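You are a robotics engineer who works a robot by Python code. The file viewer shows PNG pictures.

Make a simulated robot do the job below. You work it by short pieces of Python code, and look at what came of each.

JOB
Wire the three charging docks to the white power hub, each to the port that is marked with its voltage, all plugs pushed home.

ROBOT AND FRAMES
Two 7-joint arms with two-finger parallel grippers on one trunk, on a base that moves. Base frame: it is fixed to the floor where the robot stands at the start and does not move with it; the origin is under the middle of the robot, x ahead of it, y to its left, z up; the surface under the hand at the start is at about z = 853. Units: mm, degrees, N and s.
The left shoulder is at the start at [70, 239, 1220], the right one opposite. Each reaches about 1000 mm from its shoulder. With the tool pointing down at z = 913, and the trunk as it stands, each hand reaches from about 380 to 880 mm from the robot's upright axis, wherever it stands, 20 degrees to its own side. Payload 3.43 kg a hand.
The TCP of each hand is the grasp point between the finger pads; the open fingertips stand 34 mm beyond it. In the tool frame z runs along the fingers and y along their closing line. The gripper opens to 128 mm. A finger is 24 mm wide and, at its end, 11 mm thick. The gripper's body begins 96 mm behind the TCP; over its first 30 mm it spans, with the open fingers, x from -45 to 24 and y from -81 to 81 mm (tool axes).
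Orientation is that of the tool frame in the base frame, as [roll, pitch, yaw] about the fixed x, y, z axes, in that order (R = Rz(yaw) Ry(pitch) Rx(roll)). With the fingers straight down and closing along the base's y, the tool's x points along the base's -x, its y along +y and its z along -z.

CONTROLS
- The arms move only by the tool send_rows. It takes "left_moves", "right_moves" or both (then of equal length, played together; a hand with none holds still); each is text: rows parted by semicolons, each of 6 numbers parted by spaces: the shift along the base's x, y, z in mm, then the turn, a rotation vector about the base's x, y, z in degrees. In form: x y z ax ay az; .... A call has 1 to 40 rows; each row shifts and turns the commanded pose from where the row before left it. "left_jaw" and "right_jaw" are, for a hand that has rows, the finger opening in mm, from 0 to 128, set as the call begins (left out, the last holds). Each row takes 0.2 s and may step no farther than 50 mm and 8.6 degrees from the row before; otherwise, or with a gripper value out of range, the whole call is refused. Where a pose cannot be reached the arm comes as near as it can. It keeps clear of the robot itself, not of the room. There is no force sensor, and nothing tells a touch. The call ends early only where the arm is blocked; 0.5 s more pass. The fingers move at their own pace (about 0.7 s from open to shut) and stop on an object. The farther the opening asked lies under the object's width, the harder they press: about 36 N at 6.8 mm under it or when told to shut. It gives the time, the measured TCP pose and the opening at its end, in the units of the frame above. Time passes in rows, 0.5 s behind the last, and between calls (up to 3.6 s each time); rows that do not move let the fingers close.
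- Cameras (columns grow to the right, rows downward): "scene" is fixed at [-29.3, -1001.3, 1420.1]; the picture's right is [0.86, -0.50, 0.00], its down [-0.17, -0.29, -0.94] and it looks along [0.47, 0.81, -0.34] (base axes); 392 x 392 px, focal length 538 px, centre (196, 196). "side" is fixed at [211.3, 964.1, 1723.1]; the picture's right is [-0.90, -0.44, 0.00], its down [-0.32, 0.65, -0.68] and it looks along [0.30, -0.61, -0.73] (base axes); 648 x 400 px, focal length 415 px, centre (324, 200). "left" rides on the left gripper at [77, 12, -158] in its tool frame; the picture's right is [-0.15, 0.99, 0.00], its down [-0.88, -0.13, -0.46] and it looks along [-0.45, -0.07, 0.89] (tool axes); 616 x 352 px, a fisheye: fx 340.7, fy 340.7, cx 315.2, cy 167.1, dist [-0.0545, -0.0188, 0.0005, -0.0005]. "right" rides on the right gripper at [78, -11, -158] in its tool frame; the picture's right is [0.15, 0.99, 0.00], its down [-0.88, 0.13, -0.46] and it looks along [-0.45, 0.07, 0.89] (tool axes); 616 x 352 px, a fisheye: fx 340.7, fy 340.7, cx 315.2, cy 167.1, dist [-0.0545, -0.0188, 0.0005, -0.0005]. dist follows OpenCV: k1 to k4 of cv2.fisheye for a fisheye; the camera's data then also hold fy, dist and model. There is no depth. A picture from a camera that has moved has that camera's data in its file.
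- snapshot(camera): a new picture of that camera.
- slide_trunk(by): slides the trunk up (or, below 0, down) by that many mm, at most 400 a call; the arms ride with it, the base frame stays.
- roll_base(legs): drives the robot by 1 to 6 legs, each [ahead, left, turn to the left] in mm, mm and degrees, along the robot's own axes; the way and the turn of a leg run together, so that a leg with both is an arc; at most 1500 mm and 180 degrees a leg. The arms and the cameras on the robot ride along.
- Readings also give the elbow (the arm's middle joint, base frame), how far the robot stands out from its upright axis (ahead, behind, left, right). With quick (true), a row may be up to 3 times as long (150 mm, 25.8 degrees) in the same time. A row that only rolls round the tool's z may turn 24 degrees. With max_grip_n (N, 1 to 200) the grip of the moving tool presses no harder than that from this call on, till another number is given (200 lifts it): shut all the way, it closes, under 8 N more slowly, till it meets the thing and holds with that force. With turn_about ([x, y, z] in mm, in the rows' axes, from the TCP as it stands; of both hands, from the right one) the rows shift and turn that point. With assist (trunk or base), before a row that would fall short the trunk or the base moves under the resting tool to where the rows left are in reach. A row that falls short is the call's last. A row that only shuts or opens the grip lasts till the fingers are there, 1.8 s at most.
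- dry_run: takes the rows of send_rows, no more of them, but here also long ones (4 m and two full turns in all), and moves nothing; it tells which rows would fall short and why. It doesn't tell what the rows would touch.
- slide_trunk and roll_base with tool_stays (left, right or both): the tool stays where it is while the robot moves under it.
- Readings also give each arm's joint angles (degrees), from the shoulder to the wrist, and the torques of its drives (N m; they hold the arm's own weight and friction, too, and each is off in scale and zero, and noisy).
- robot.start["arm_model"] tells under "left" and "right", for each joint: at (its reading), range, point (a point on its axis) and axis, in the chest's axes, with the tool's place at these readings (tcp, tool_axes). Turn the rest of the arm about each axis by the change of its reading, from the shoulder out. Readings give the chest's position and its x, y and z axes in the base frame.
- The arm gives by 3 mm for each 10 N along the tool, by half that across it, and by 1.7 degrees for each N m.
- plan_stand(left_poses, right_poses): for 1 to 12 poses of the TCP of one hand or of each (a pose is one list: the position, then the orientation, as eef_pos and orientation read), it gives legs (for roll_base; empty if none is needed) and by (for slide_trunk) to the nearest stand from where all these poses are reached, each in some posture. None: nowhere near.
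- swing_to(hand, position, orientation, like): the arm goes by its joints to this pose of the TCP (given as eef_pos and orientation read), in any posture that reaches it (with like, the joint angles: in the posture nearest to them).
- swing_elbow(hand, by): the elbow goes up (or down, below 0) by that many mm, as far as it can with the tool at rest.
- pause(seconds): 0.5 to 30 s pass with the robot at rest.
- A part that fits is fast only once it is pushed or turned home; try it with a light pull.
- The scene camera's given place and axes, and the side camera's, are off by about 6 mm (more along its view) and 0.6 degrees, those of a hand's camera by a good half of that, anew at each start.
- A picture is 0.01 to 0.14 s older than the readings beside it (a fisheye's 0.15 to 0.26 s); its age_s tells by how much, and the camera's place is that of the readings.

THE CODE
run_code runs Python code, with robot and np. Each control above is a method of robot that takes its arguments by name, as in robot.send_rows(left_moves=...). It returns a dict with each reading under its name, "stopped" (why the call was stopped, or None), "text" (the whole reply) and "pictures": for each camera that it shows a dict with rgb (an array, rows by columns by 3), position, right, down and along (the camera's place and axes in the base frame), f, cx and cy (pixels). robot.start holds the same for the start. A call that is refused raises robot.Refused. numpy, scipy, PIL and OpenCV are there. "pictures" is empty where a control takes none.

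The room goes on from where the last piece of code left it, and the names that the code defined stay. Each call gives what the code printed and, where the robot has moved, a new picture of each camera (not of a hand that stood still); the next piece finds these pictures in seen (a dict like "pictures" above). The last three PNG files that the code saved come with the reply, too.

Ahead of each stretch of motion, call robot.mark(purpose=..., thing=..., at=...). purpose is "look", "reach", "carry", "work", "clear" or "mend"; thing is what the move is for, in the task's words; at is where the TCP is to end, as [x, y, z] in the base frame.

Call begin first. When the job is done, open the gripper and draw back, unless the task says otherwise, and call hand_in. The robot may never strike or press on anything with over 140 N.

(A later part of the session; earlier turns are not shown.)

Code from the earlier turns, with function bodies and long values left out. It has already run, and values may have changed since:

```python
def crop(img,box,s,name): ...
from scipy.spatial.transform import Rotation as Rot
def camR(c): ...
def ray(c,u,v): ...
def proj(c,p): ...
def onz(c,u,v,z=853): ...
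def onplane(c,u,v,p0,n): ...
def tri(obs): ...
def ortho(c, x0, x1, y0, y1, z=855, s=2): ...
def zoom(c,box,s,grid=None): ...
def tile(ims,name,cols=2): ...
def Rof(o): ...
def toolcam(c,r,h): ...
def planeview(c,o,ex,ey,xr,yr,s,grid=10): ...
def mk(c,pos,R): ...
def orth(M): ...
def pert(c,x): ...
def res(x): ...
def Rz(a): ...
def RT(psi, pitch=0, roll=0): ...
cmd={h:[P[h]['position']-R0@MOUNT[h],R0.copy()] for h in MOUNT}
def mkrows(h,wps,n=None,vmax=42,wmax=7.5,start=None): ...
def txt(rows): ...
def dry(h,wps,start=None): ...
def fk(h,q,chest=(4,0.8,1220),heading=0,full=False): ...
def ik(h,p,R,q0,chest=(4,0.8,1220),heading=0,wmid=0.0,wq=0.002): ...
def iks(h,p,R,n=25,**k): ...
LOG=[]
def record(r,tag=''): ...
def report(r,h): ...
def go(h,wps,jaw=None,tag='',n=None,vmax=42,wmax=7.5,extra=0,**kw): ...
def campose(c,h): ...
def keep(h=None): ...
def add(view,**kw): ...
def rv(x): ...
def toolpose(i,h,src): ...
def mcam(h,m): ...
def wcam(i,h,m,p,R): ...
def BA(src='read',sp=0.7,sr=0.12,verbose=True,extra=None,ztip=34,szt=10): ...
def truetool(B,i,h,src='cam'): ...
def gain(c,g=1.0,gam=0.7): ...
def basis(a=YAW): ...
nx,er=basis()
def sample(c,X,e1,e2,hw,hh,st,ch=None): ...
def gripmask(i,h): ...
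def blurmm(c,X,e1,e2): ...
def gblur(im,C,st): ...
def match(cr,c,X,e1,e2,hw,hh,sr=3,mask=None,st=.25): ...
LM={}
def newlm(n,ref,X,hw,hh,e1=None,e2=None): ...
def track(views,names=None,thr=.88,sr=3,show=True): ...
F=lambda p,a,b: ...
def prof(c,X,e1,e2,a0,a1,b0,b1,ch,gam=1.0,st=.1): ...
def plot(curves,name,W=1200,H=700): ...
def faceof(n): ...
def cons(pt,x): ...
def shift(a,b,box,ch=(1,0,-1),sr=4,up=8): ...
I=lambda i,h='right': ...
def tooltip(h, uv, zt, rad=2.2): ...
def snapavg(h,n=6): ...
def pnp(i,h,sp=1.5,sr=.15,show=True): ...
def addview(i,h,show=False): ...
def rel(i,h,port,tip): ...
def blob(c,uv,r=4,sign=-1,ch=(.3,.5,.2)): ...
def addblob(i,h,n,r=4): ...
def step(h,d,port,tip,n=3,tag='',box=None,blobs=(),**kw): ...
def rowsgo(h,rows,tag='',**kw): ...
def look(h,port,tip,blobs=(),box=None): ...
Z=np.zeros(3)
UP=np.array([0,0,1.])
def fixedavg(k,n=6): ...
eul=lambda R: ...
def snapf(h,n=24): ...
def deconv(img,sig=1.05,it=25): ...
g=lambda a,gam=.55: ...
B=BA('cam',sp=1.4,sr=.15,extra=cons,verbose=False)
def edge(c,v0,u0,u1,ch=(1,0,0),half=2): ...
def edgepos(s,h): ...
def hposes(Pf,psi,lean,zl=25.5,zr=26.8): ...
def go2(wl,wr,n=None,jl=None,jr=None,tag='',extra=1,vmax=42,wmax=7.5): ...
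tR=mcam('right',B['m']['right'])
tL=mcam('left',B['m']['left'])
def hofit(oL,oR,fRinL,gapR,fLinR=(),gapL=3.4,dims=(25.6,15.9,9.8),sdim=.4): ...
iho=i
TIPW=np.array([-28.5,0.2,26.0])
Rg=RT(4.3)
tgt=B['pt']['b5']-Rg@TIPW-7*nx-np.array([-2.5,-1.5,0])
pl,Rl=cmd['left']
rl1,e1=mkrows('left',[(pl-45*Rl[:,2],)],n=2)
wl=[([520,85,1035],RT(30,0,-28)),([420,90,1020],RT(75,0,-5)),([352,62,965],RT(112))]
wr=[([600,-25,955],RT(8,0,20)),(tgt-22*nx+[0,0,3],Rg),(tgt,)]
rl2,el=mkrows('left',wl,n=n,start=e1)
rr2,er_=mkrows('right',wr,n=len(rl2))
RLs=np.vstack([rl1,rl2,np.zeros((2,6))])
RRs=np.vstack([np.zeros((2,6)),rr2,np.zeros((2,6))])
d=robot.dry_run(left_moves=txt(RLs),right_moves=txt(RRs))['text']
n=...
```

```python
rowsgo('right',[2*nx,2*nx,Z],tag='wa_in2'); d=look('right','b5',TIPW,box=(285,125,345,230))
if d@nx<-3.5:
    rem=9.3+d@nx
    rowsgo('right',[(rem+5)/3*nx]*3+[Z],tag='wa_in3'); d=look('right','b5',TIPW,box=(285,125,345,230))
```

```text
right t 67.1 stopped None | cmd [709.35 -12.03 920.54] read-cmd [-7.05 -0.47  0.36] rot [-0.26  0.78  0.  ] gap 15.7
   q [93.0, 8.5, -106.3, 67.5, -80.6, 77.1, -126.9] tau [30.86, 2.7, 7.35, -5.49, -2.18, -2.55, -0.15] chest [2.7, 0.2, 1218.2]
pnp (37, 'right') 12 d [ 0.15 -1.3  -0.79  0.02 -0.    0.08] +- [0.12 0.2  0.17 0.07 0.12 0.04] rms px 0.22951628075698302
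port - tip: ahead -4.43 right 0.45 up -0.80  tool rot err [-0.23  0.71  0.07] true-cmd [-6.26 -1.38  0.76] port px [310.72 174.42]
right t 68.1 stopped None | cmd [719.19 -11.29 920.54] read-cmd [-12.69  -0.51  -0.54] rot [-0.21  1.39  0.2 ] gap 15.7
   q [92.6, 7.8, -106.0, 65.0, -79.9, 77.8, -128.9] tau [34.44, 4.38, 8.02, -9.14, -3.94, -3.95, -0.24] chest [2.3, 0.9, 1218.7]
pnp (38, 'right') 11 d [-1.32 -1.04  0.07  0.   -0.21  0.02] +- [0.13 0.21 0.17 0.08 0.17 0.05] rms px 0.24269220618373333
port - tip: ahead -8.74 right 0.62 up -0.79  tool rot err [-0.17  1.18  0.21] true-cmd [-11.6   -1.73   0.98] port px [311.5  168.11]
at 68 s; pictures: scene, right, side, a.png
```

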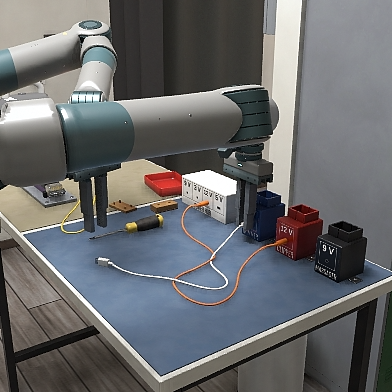

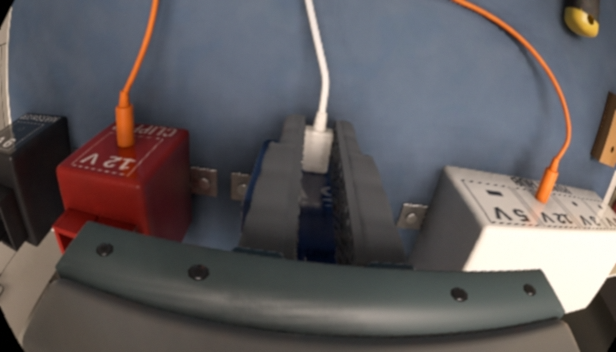

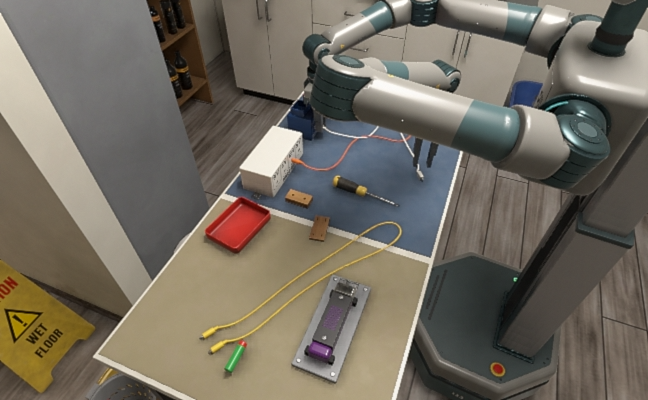

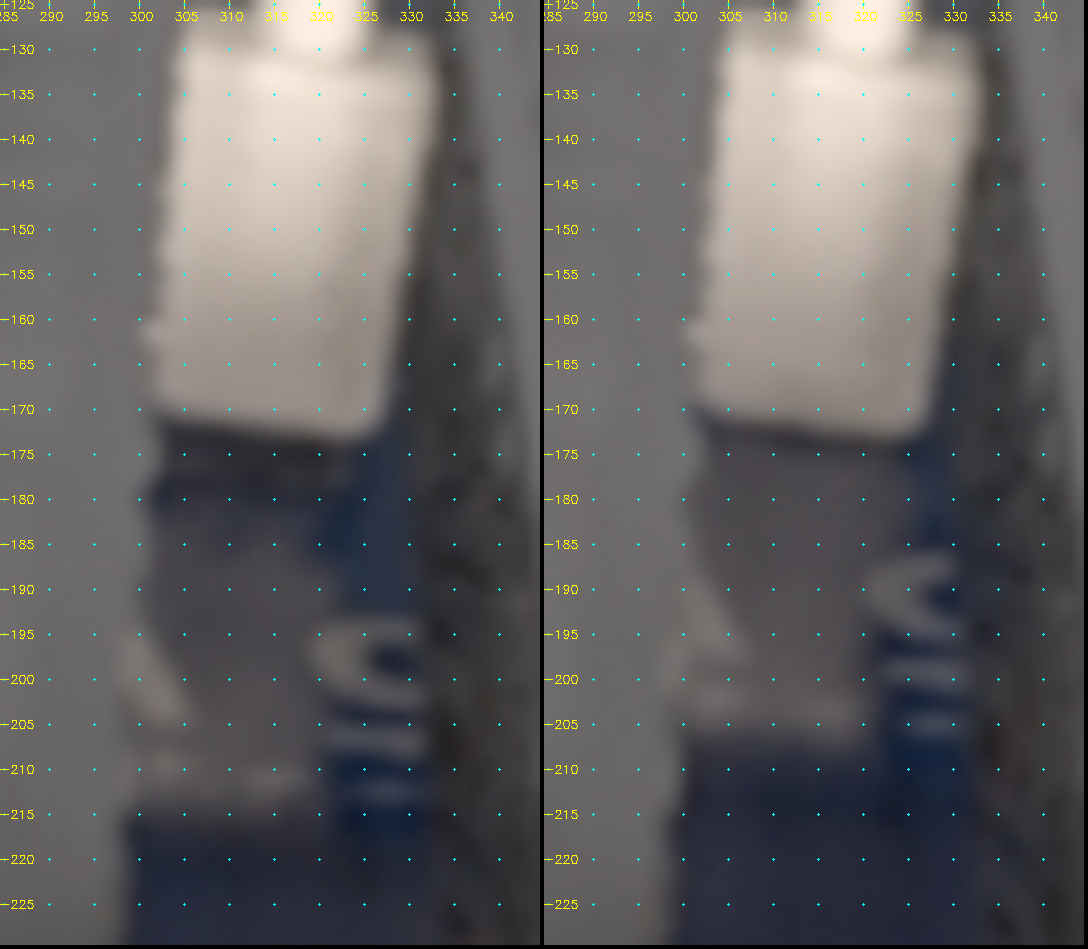

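```python
rowsgo('right',[2.5*nx,Z],tag='wa_in4'); d2=look('right','b5',TIPW,box=(285,125,345,230))
if abs((d2-d)@nx)<0.25:
    rowsgo('right',[-5*nx,-4.5*nx,-3.6*nx,Z],tag='wa_pull'); d3=look('right','b5',TIPW,box=(285,125,345,230))
```

```text
right t 68.6 stopped None | cmd [721.68 -11.1  920.54] read-cmd [-14.88  -0.6   -0.44] rot [-0.24  1.79  0.1 ] gap 15.7
   q [92.4, 7.4, -105.9, 63.9, -79.6, 78.3, -129.6] tau [35.17, 5.02, 8.33, -11.23, -5.17, -5.55, -0.26] chest [1.1, 0.6, 1219.0]
pnp (39, 'right') 10 d [ 1.42 -1.28  0.1   0.06 -0.05  0.  ] +- [0.12 0.2  0.16 0.08 0.12 0.05] rms px 0.17882671804869735
port - tip: ahead -8.81 right 0.61 up -0.70  tool rot err [-0.3   1.67  0.19] true-cmd [-13.79  -1.85   1.13] port px [311.53 168.03]
right t 69.5 stopped None | cmd [708.62 -12.08 920.54] read-cmd [-2.32 -1.12  0.06] rot [-0.1  -0.01  0.  ] gap 15.7
   q [92.2, 8.7, -106.1, 67.7, -82.1, 76.2, -126.5] tau [28.66, 0.72, 6.81, -2.07, 0.07, -0.65, -0.24] chest [6.2, -0.0, 1228.0]
pnp (40, 'right') 11 d [-0.69 -0.5   0.59 -0.08  0.09 -0.01] +- [0.12 0.21 0.16 0.07 0.14 0.05] rms px 0.21495014011299468
port - tip: ahead -8.81 right 0.64 up -0.91  tool rot err [-0.16  0.23  0.03] true-cmd [-1.4  -0.83  0.63] port px [311.45 168.  ]
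at 70 s; pictures: scene, side, a.png
```

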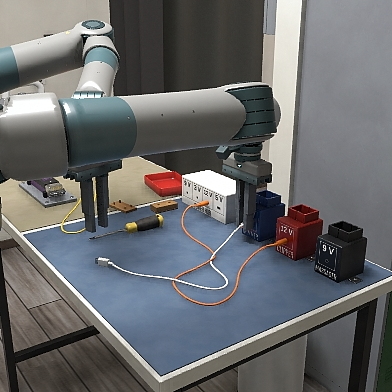

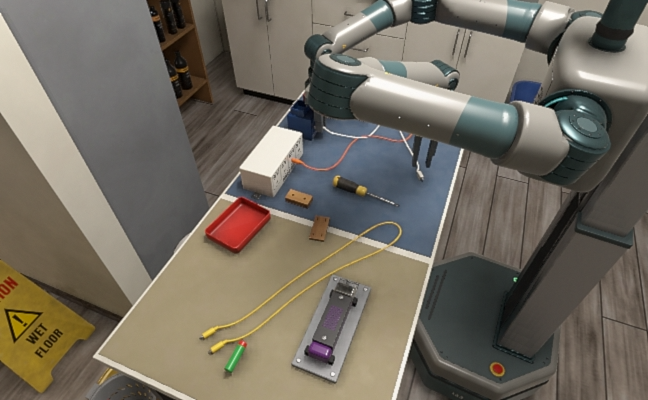

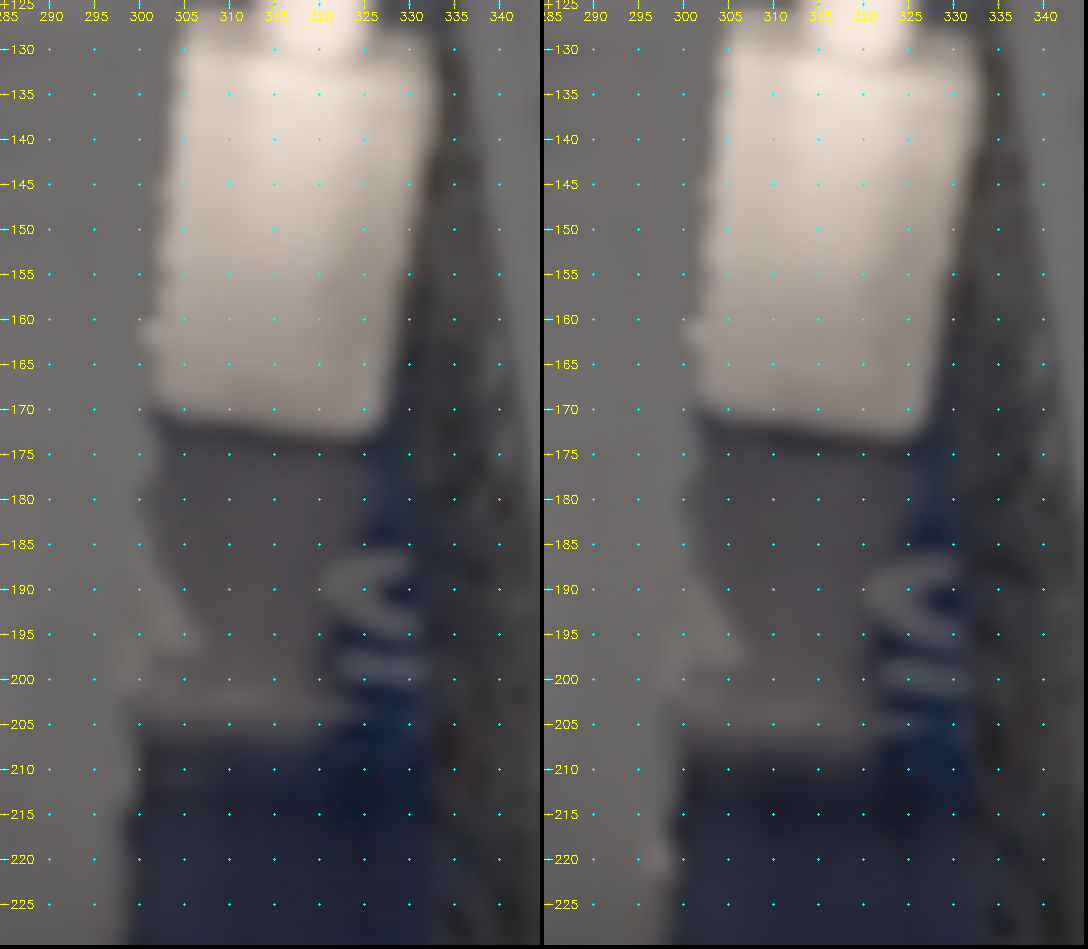

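```python
rowsgo('right',[-1.7*nx,Z],tag='wa_pull2'); d3=look('right','b5',TIPW,box=(285,125,345,230))
cl=snapavg('left'); i=len(LOG)-1; addview(i,'left')
for n in('w1','w2','p1'): addblob(i,'left',n,4) if n!='p1' else None
pnp(i,'left'); p,R=truetool(B,i,'left'); cc=B['cs'][(i,'left')]; print(i,'true-cmd',p-cmd['left'][0])
tile([zoom(gain(cl),(295,15,355,105),11,5),zoom(fixedavg('scene'),(85,240,135,290),16,5)],'a.png')
```

```text
right t 70.1 stopped None | cmd [706.92 -12.21 920.54] read-cmd [-1.12 -1.09 -0.24] rot [ 0.04 -0.5  -0.1 ] gap 15.7
   q [92.4, 9.1, -106.2, 68.9, -82.6, 75.6, -125.6] tau [26.75, 0.04, 6.53, -0.09, 1.32, 0.8, -0.14] chest [6.7, -0.9, 1227.6]
pnp (41, 'right') 13 d [ 0.47 -0.65  0.92 -0.06  0.03 -0.01] +- [0.11 0.19 0.15 0.06 0.13 0.04] rms px 0.22172200312408152
port - tip: ahead -8.73 right 0.48 up -0.90  tool rot err [-0.03 -0.36 -0.03] true-cmd [-0.04 -0.89  0.33] port px [311.67 168.21]
pnp (41, 'left') 4 d [ 0.96 -0.73  0.51 -0.   -0.04 -0.07] +- [1.4  1.21 1.11 0.14 0.14 0.14] rms px 0.14213957971145263
w1 [ 70.47 231.37] [ 70.6 231.5]
w2 [ 52.46 224.38] [ 52.4 224.3]
pnp (41, 'left') 6 d [ 1.15 -0.69  0.43 -0.   -0.04 -0.05] +- [1.1  1.1  1.03 0.14 0.13 0.13] rms px 0.12919346081608785
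41 true-cmd [0.36 0.42 2.5 ]
at 70 s; pictures: scene, side, a.png
```

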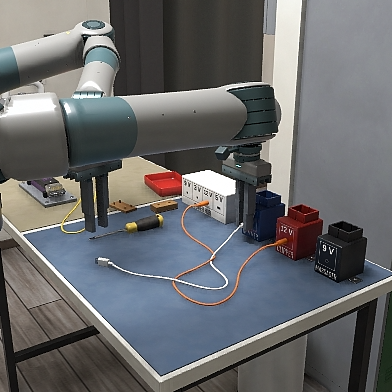

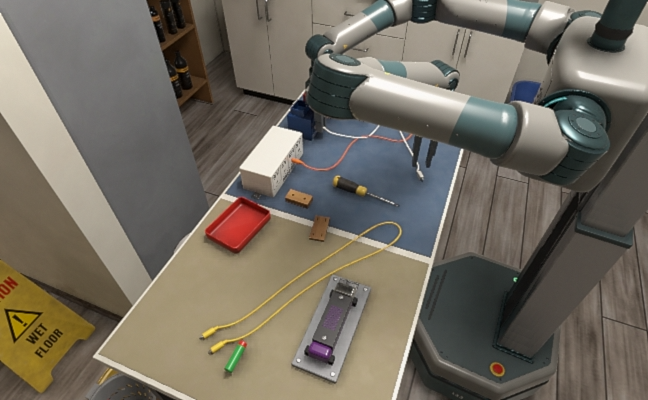

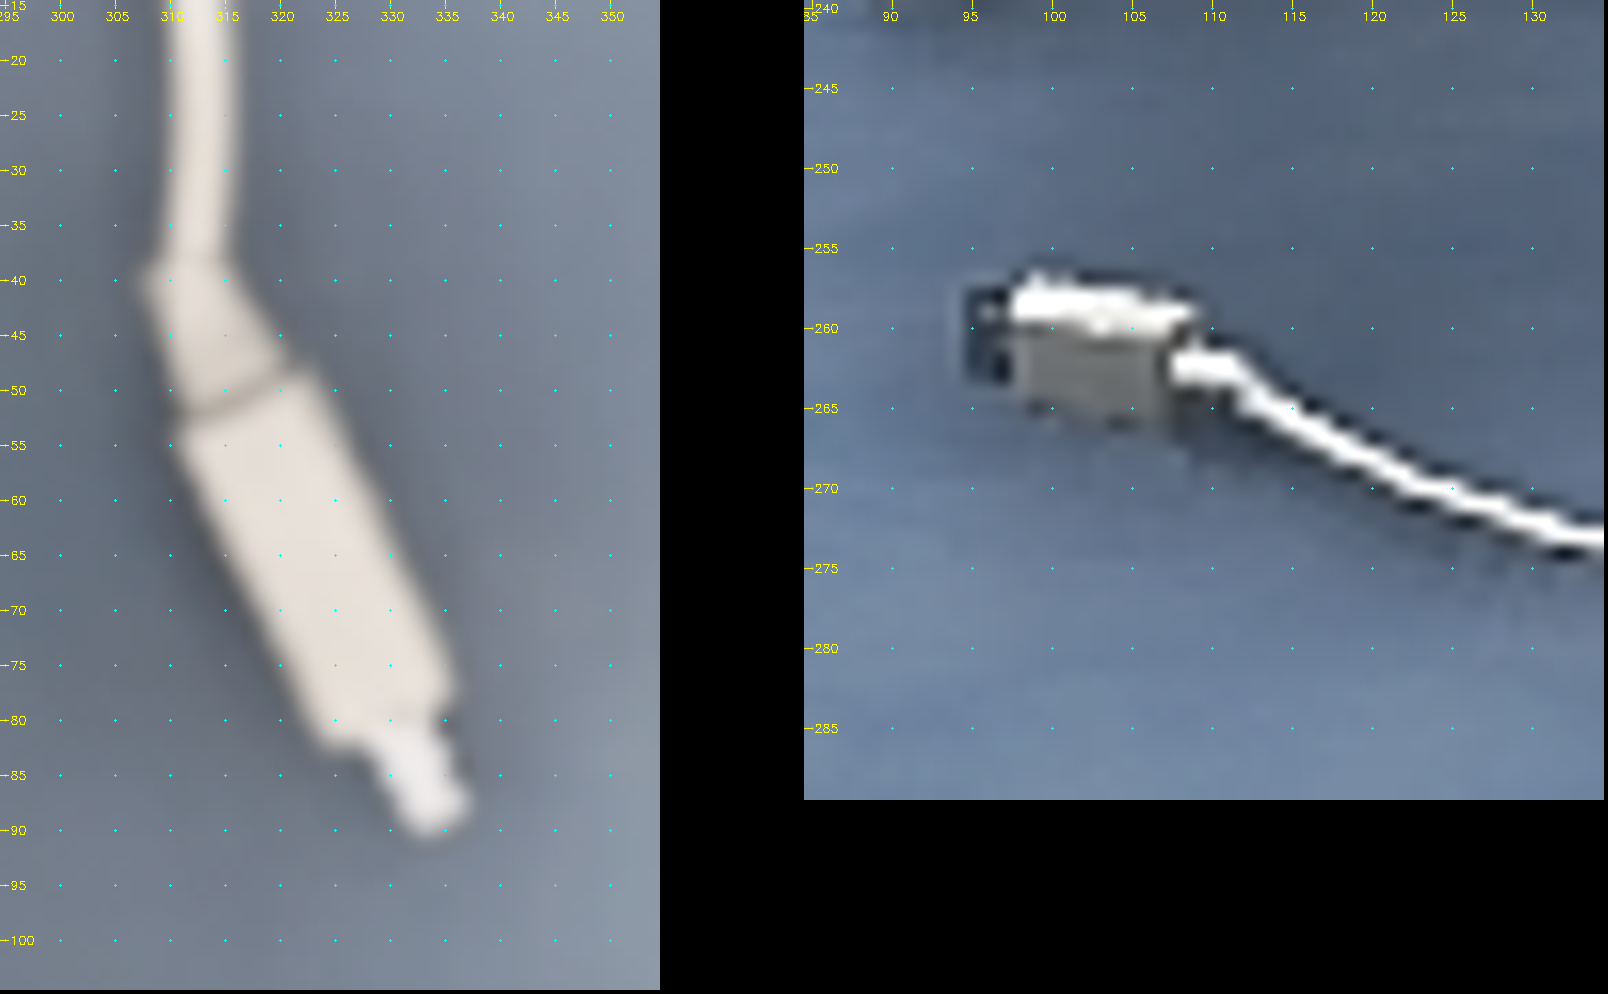

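```python
fr_=onz(cc,329.7,80.7,B['zt']+16); re_=onz(cc,316.3,51.5,B['zt']+16); d=fr_-re_; psiB=np.degrees(np.arctan2(d[1],d[0])); print(fr_,re_,np.linalg.norm(d),psiB)
hB=Rz(psiB)[:,0]; offL=p-cmd['left'][0]
gB=fr_+14*hB-offL; gB[2]=888.8; print(gB)
wl=[(gB+[0,0,22],RT(psiB)),(gB+[0,0,6],)]
rl,_=mkrows('left',wl); print(robot.dry_run(left_moves=txt(np.vstack([rl,[[0,0,-6,0,0,0]]])))['text'])
```

```text
[344.44  41.28 870.76] [359.64  21.52 870.76] 24.93416092964201 127.55868672738953
[335.54  51.96 888.8 ]
every row is in reach
at 70 s; pictures: scene, side
```

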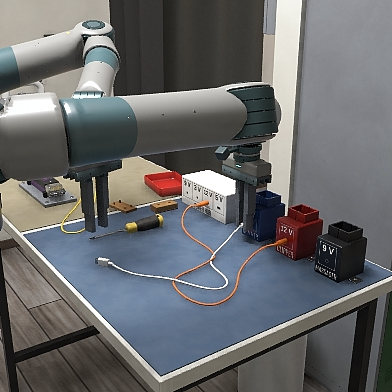

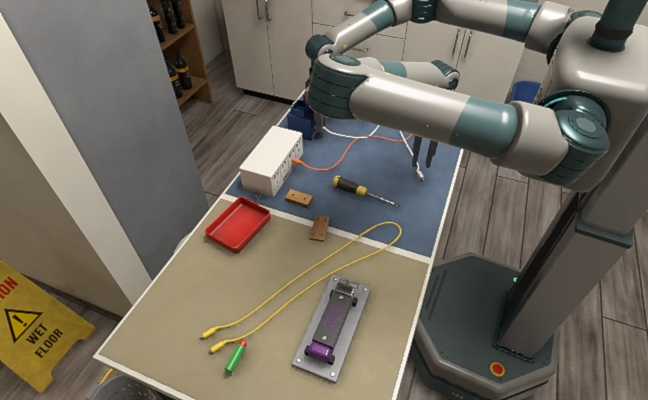

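```python
Pf=np.array([560,45,955.]); (plB,RlB),(prB,RrB)=hposes(Pf,10,45,zl=27)
prB=prB+np.array([4,0,0])
p0=cmd['right'][0].copy()
robot.mark(purpose='clear',thing='white plug in the 5 V dock',at=(prB-160*RrB[:,2]).tolist())
robot.send_rows(right_moves='0 0 0 0 0 0',right_jaw=32)
robot.mark(purpose='reach',thing='second white plug, by its metal end',at=gB.tolist())
wr=[(p0-6*nx+[0,0,35],),([640,-45,1020],RT(7,0,18)),(prB-160*RrB[:,2],RrB)]
r=go2(wl,wr,tag='wb_hover')
cl=snapavg('left'); i=len(LOG)-1
tile([zoom(gain(cl),(260,40,370,180),7,10),zoom(fixedavg('scene'),(80,235,135,290),16,5)],'a.png')
```

```text
left t 74.1 stopped None | cmd [335.54  51.96 894.8 ] read-cmd [-0.14 -0.16 -0.2 ] rot [-0.04  0.22 -0.06] gap 26.6
   q [95.2, 16.2, -113.4, 140.3, -104.1, 72.3, 72.7] tau [21.36, 0.41, 7.68, 2.13, -0.03, 0.15, -0.04] chest [6.3, -1.0, 1217.6]
right t 74.1 stopped None | cmd [ 568.72  -88.29 1087.09] read-cmd [-3.72 -4.41 -0.99] rot [ 0.1   0.02 -0.1 ] gap 31.5
   q [89.7, 46.2, -83.5, 105.4, -57.5, 62.7, -136.8] tau [23.82, 1.07, 10.15, -1.03, 0.31, -1.15, -0.13] chest [6.3, -1.0, 1217.6]
at 74 s; pictures: scene, right, left, side, a.png
```

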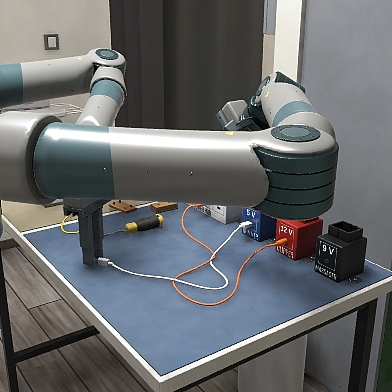

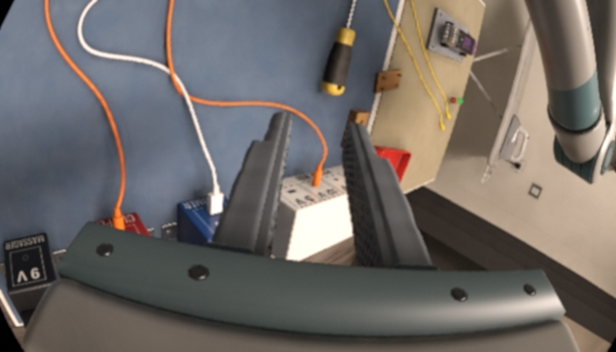

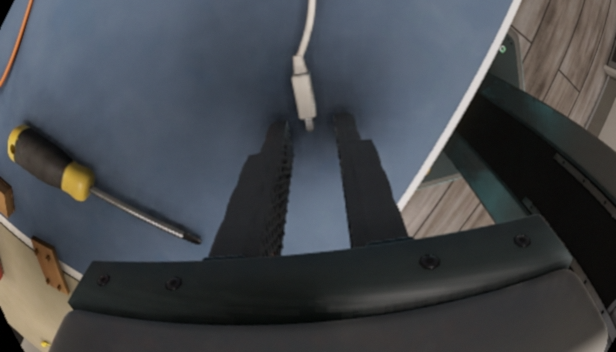

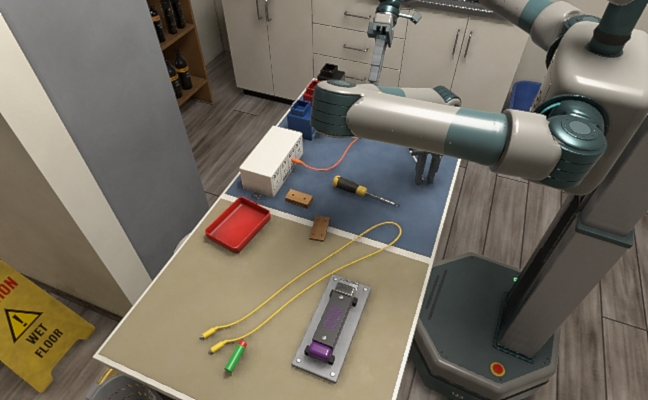

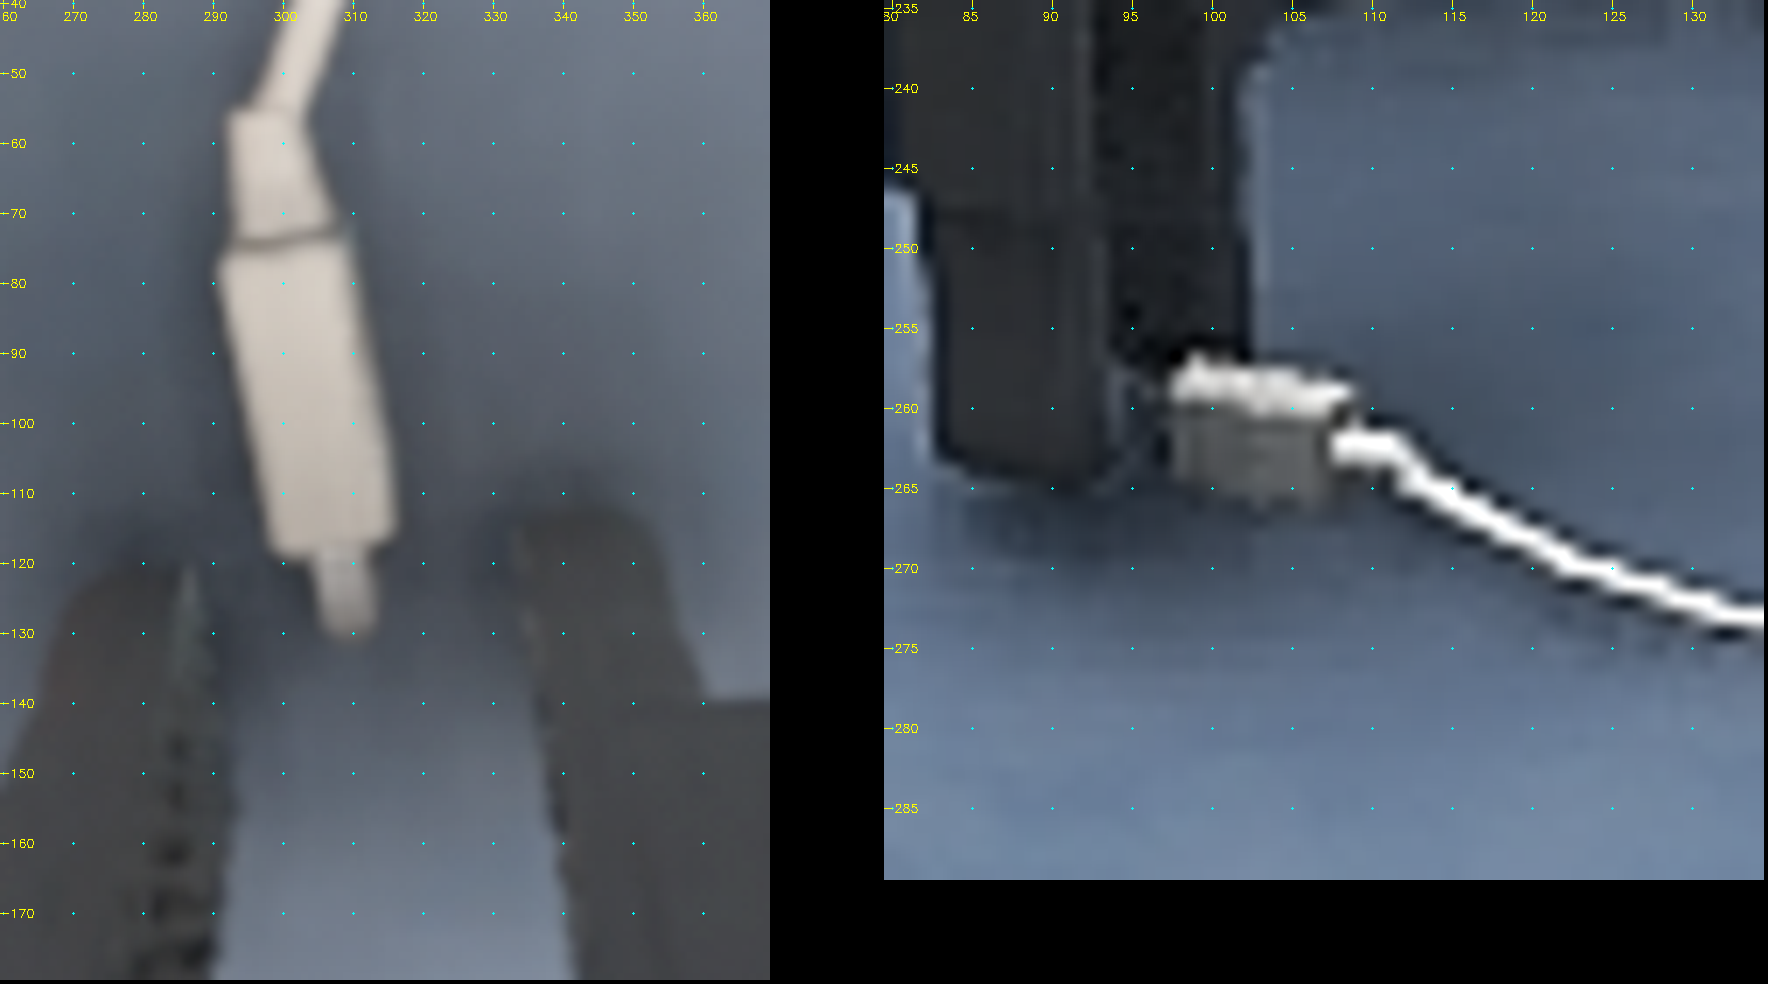

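```python
p0,Rw=cmd['left'][0].copy(),cmd['left'][1].copy()
tgt=p0+Rw@np.array([-1.0,-1.0,0]); tgt[2]=888.8
r=go('left',[(tgt,RT(psiB+1.3))],n=2,tag='wb_down')
r=go('left',[(tgt,)],jaw=0,n=1,tag='wb_grip')
c=snapavg('left')
tile([zoom(gain(LOG[30]['pics']['left']),(270,40,350,150),7,10),zoom(gain(c),(270,40,350,150),7,10)],'a.png')
```

```text
left t 75.0 stopped None | cmd [335.72  53.37 888.8 ] read-cmd [0.68 0.73 1.  ] rot [ 0.17  0.27 -0.36] gap 26.6
   q [94.5, 16.5, -113.8, 140.1, -104.9, 72.4, 73.5] tau [21.36, 0.51, 7.53, 2.3, -0.09, 0.11, -0.09] chest [6.3, -1.1, 1217.6]
left t 75.6 stopped None | cmd [335.72  53.37 888.8 ] read-cmd [-0.02 -0.37 -0.1 ] rot [0.09 0.2  0.14] gap 3.4
   q [94.4, 16.6, -113.8, 140.0, -104.9, 72.5, 73.9] tau [21.32, -0.06, 7.64, 1.99, -0.05, 0.17, 0.01] chest [6.2, -1.1, 1217.6]
at 76 s; pictures: scene, left, side, a.png
```

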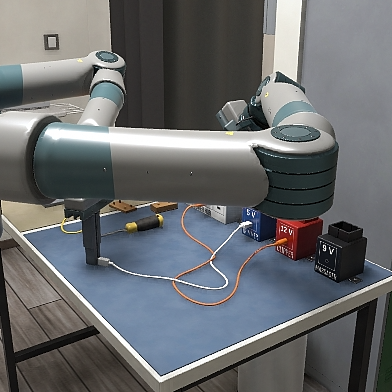

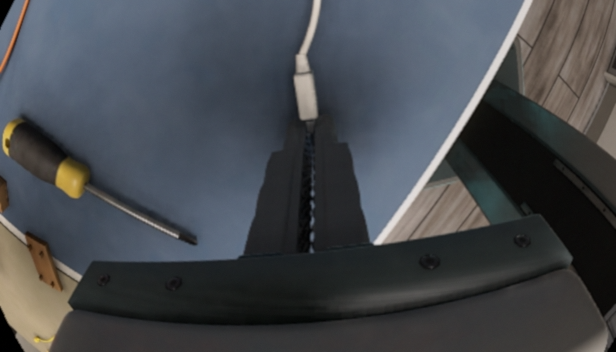

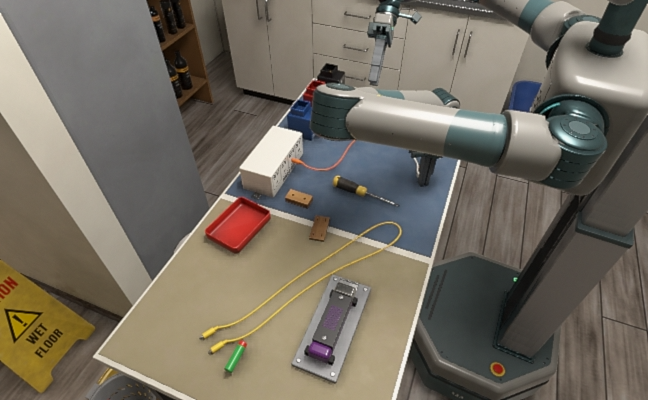

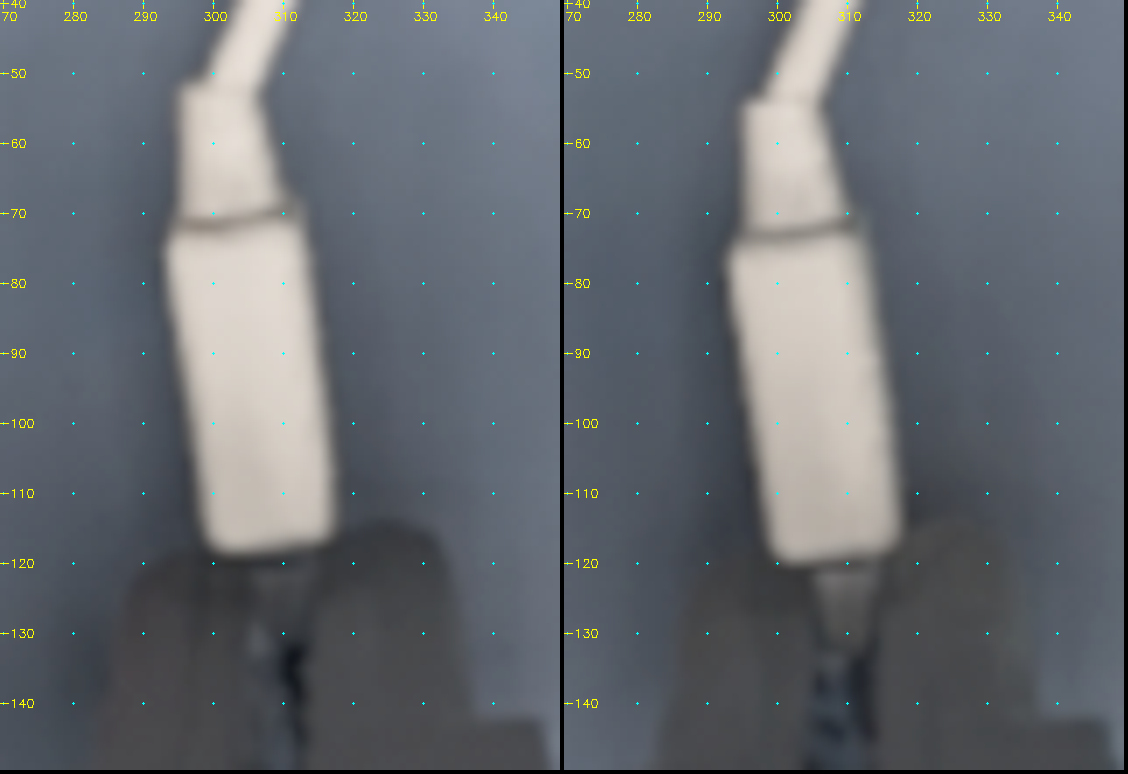

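```python
cL,cR=LOG[iho]['cmd']['left'],LOG[iho]['cmd']['right']
Rrel=cL[1].T@cR[1]; prel=cL[1].T@(cR[0]-cL[0])+[-0.9,0,0]
prB,RrB=plB+RlB@prel,RlB@Rrel
wl=[(cmd['left'][0]+[6,-4,42],RT(122)),([450,62,968],RT(68,0,-15)),(plB,RlB)]
wr=[(prB-140*RrB[:,2],RrB),(prB-30*RrB[:,2],)]
robot.mark(purpose='carry',thing='second white plug, to the right hand for a quarter turn',at=plB.tolist())
rl,el=mkrows('left',wl); n=len(rl); rr,er_=mkrows('right',[wr[1]+(RrB,)],n=8)
RLs=np.vstack([rl,np.zeros((2,6))]); RRs=np.vstack([np.zeros((n-8+1,6)),rr,np.zeros((1,6))])
d=robot.dry_run(left_moves=txt(RLs),right_moves=txt(RRs))['text']; print(n,d)
if 'every row' in d:
    r=robot.send_rows(left_moves=txt(RLs),right_moves=txt(RRs),right_jaw=28); cmd['left'],cmd['right']=el,er_; report(r,'left'); report(r,'right'); record(r,'wb_ho1')
    cl=snapavg('left'); cr=snapavg('right')
    tile([zoom(gain(cl),(235,45,335,135),9,5),zoom(gain(cr),(280,95,360,185),9,5)],'a.png')
```

```text
19 every row is in reach
left t 80.8 stopped None | cmd [569.98  66.15 974.09] read-cmd [-0.08  0.75 -0.39] rot [ 0.15 -0.28  0.3 ] gap 3.4
   q [99.9, 43.9, -116.8, 115.2, -76.4, 25.2, -111.4] tau [23.96, -1.94, 9.93, 0.82, 0.08, -0.68, -0.01] chest [4.9, 1.1, 1221.7]
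right t 80.8 stopped None | cmd [550.96   1.61 997.73] read-cmd [-2.66 -2.21 -0.43] rot [ 0.12 -0.05 -0.03] gap 27.7
   q [82.5, 37.1, -88.5, 107.5, -70.1, 51.0, -131.1] tau [23.5, 2.25, 9.77, 0.4, 0.42, -1.04, -0.18] chest [4.9, 1.1, 1221.7]
at 81 s; pictures: scene, right, left, side, a.png
```

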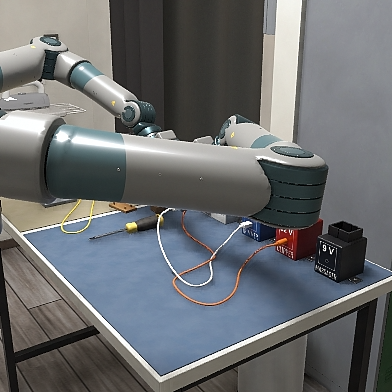

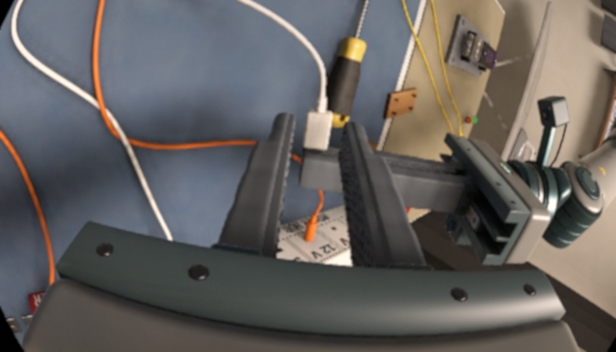

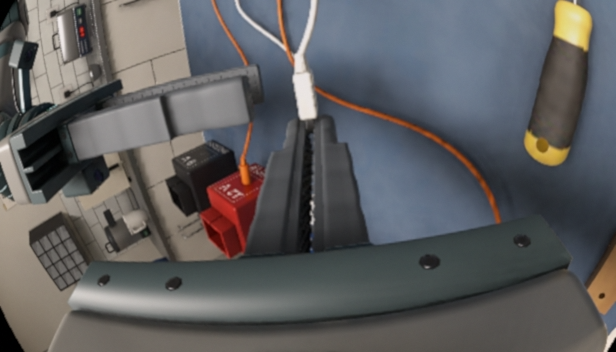

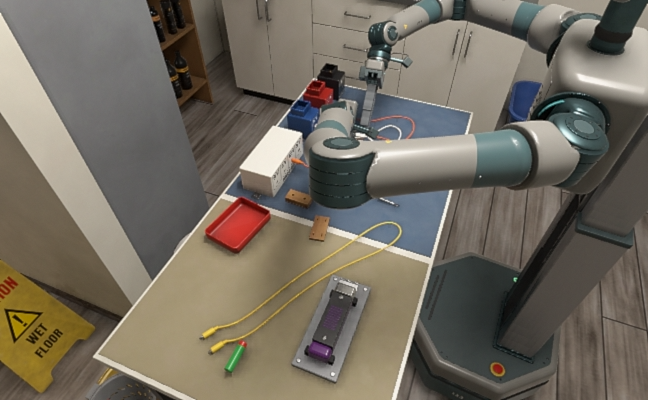

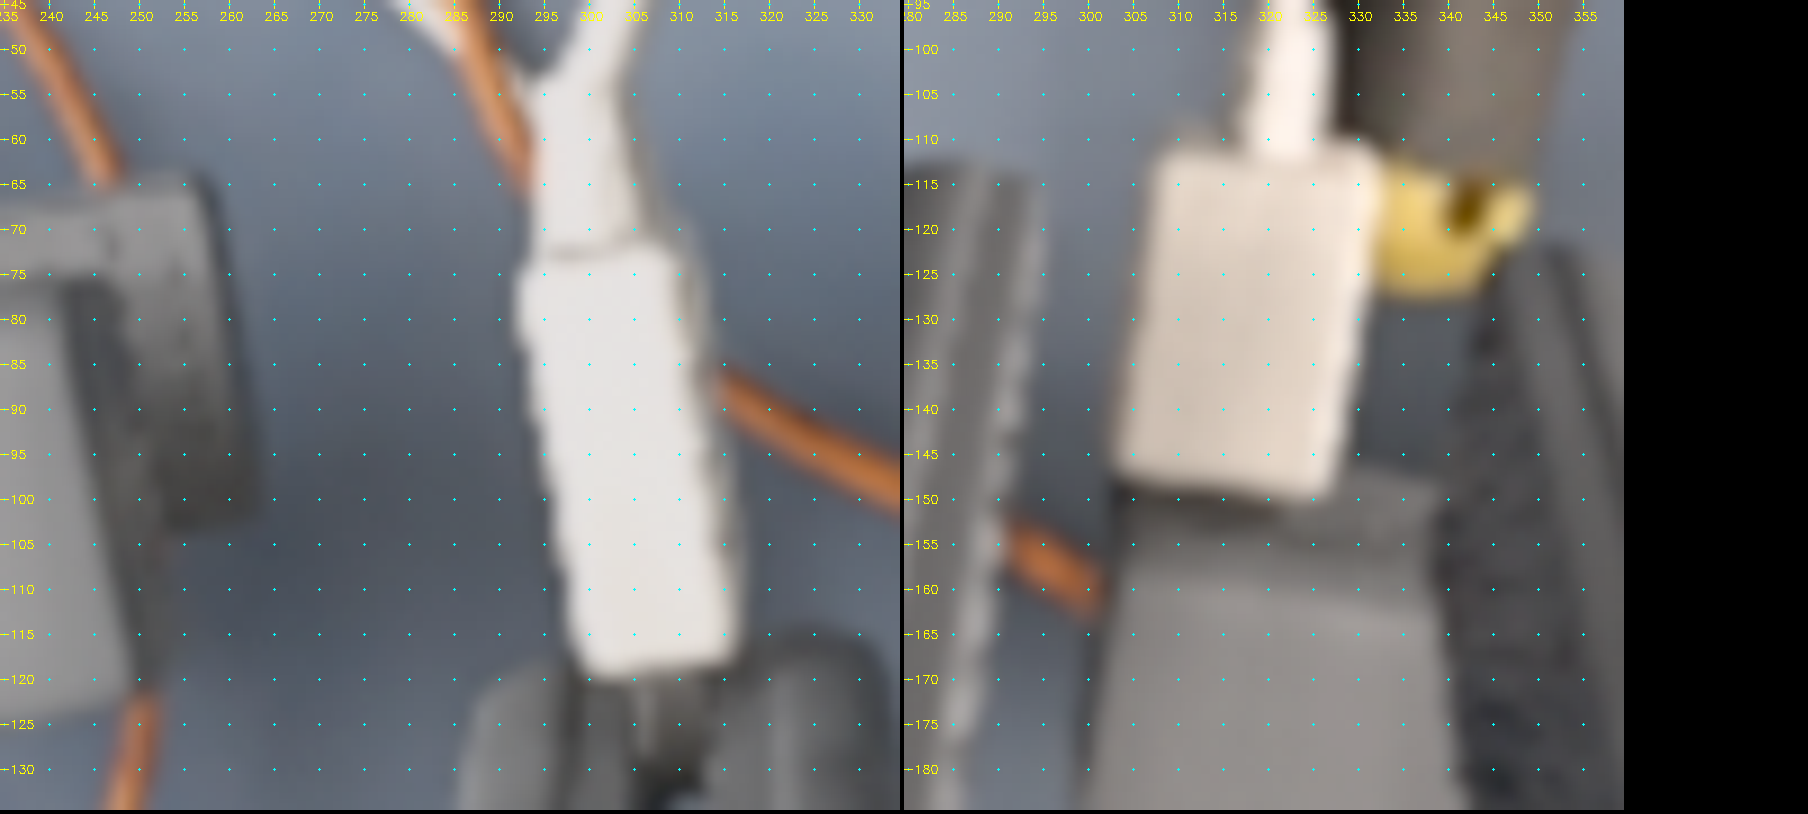

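```python
oL=[((1,-1,-1),(291.5,74.3)),((1,1,-1),(310.0,72)),((0,-1,-1),(298.8,120.3)),((0,1,-1),(316.7,118.3))]
oR=[((1,-1,1),(307.7,110.7)),((1,-1,-1),(333.2,113)),((0,-1,1),(302.6,147.7)),((0,-1,-1),(327,150.7))]
fR=[((1,1),(246.5,75.5)),((1,-1),(256,64.5)),((-1,-1),(262,102))]
front,ax,dm=hofit(oL,oR,fR,27.7,dims=(26,16.3,9.8))
p0,R_=cmd['right'][0].copy(),cmd['right'][1].copy(); yw=np.degrees(np.arctan2(-ax[1],ax[0]))
Rn=R_@rv([0,0,-yw]); tgt=p0+R_@front-Rn@np.array([-18.9,0,26.6]); print(R_.T@(tgt-p0))
robot.mark(purpose='reach',thing='second white plug, from the left hand',at=tgt.tolist())
r=go('right',[(tgt,Rn)],vmax=14,extra=1,tag='wb_ho2')
cl=snapavg('left'); cr=snapavg('right')
tile([zoom(gain(cl),(255,45,345,145),9,5),zoom(gain(cr),(275,95,365,195),9,5)],'a.png')
```

```text
cost 8.8 rel d [ 3.02  0.02  3.24 -0.    0.28  0.06] plug in L [13.79 -0.56 27.19 -0.05 -1.82  0.28] dims [26.14 16.5   9.83]
 front face in R [-19.14   1.5   58.76] yaw(+left) 0.5020968546359648 pitch(nose up+) 0.21738207703717538
 res [ 0.  -0.1 -0.  -0.9  0.3  0.7  0.1 -0.2  0.1  0.2 -0.2  3.   0.2 -0.6 -0.1 -0.3 -0.3 -1.2 -0.3  3.   1.   0.8]
[-0.24  1.33 32.16]
right t 82.0 stopped None | cmd [547.05  24.97 975.94] read-cmd [-3.55 -1.67  0.16] rot [-0.15  0.36 -0.39] gap 27.7
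   q [81.8, 34.3, -90.8, 107.0, -72.6, 48.0, -129.2] tau [23.66, 1.43, 9.61, 0.8, 0.16, -1.28, -0.1] chest [5.5, 0.5, 1222.3]
at 82 s; pictures: scene, right, side, a.png
```

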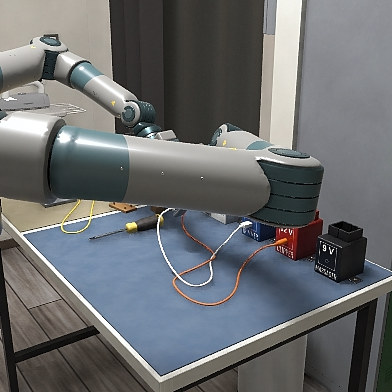

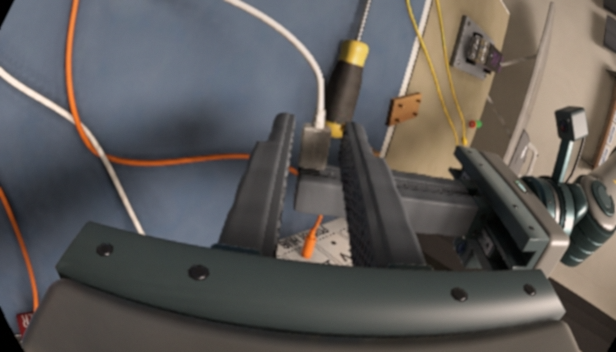

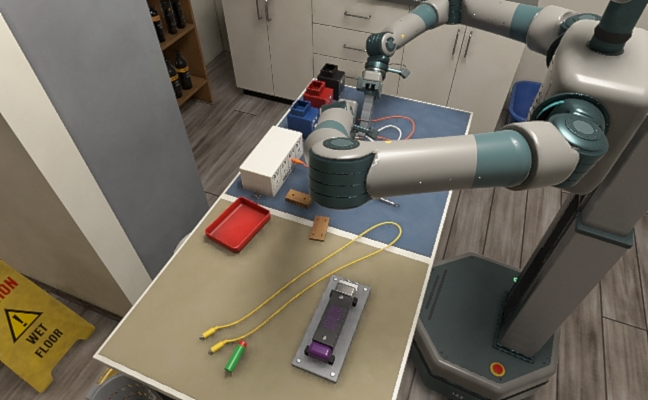

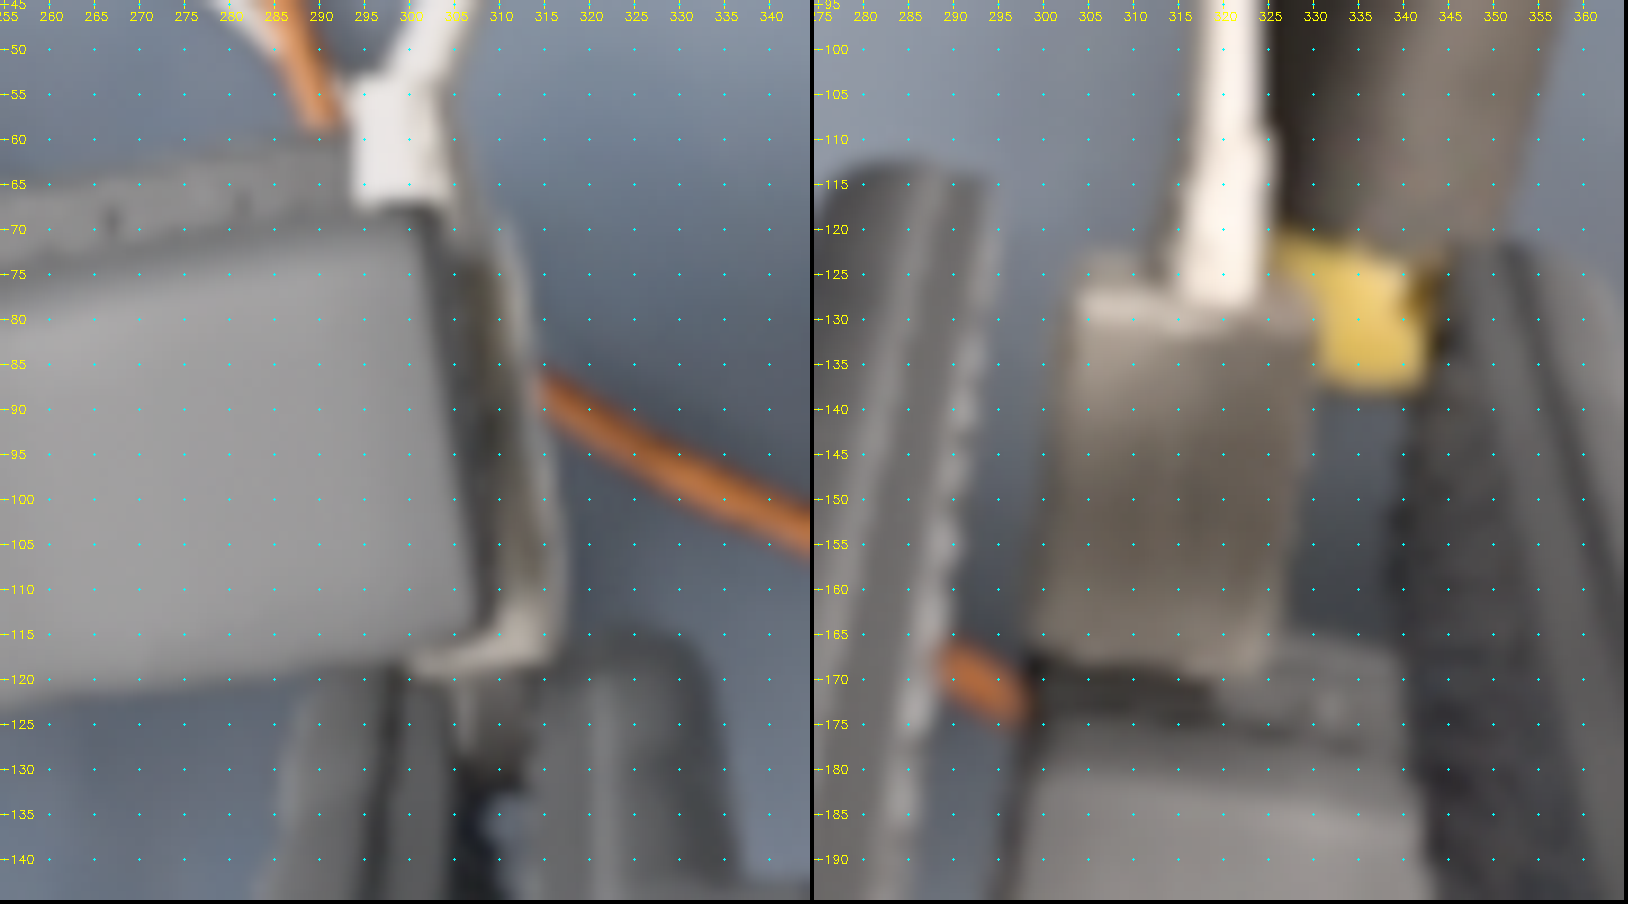

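```python
R_=cmd['right'][1]
r=go('right',[(cmd['right'][0]+R_@np.array([0.3,0,2.0]),)],n=1,tag='wb_ho2b')
r=go('right',[(cmd['right'][0],)],jaw=0,n=1,tag='wb_ho3')
if 14.5<r['right_finger_gap']<16.8:
    robot.mark(purpose='clear',thing='second white plug, now in the right hand',at=(cmd['left'][0]-60*cmd['left'][1][:,2]).tolist())
    r=go('left',[(cmd['left'][0],)],jaw=26,n=1,tag='wb_ho4')
cl=snapavg('left',12); cr=snapavg('right',12); iho2=len(LOG)-1
tile([zoom(gain(LOG[k]['pics']['left']),(280,45,330,140),9,5) for k in(iho,iho2)]+[zoom(gain(LOG[k]['pics']['right']),(290,105,340,200),9,5) for k in(iho,iho2)],'a.png',4)
```

```text
right t 82.6 stopped None | cmd [546.51  26.3  974.51] read-cmd [-2.51 -2.    0.19] rot [-0.15  0.36 -0.39] gap 27.7
   q [81.7, 34.2, -90.9, 107.0, -72.9, 47.8, -129.1] tau [23.95, 1.87, 9.33, 0.5, 0.19, -1.22, -0.18] chest [5.5, 0.5, 1222.3]
right t 83.3 stopped None | cmd [546.51  26.3  974.51] read-cmd [-4.41 -1.7  -0.21] rot [-0.23  0.24  0.01] gap 15.9
   q [81.8, 34.0, -90.9, 106.9, -72.9, 48.0, -129.2] tau [24.08, 1.47, 9.94, 0.23, 0.29, -1.17, -0.21] chest [5.4, 0.4, 1222.3]
left t 83.9 stopped None | cmd [569.98  66.15 974.09] read-cmd [-0.28  0.55 -0.29] rot [-0.06 -0.21 -0.1 ] gap 26.3
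   q [99.7, 43.9, -116.4, 115.0, -75.7, 25.6, -112.2] tau [23.37, -2.09, 10.52, 0.24, 0.26, -0.53, -0.09] chest [5.4, 0.4, 1222.3]
at 84 s; pictures: scene, right, left, side, a.png
```

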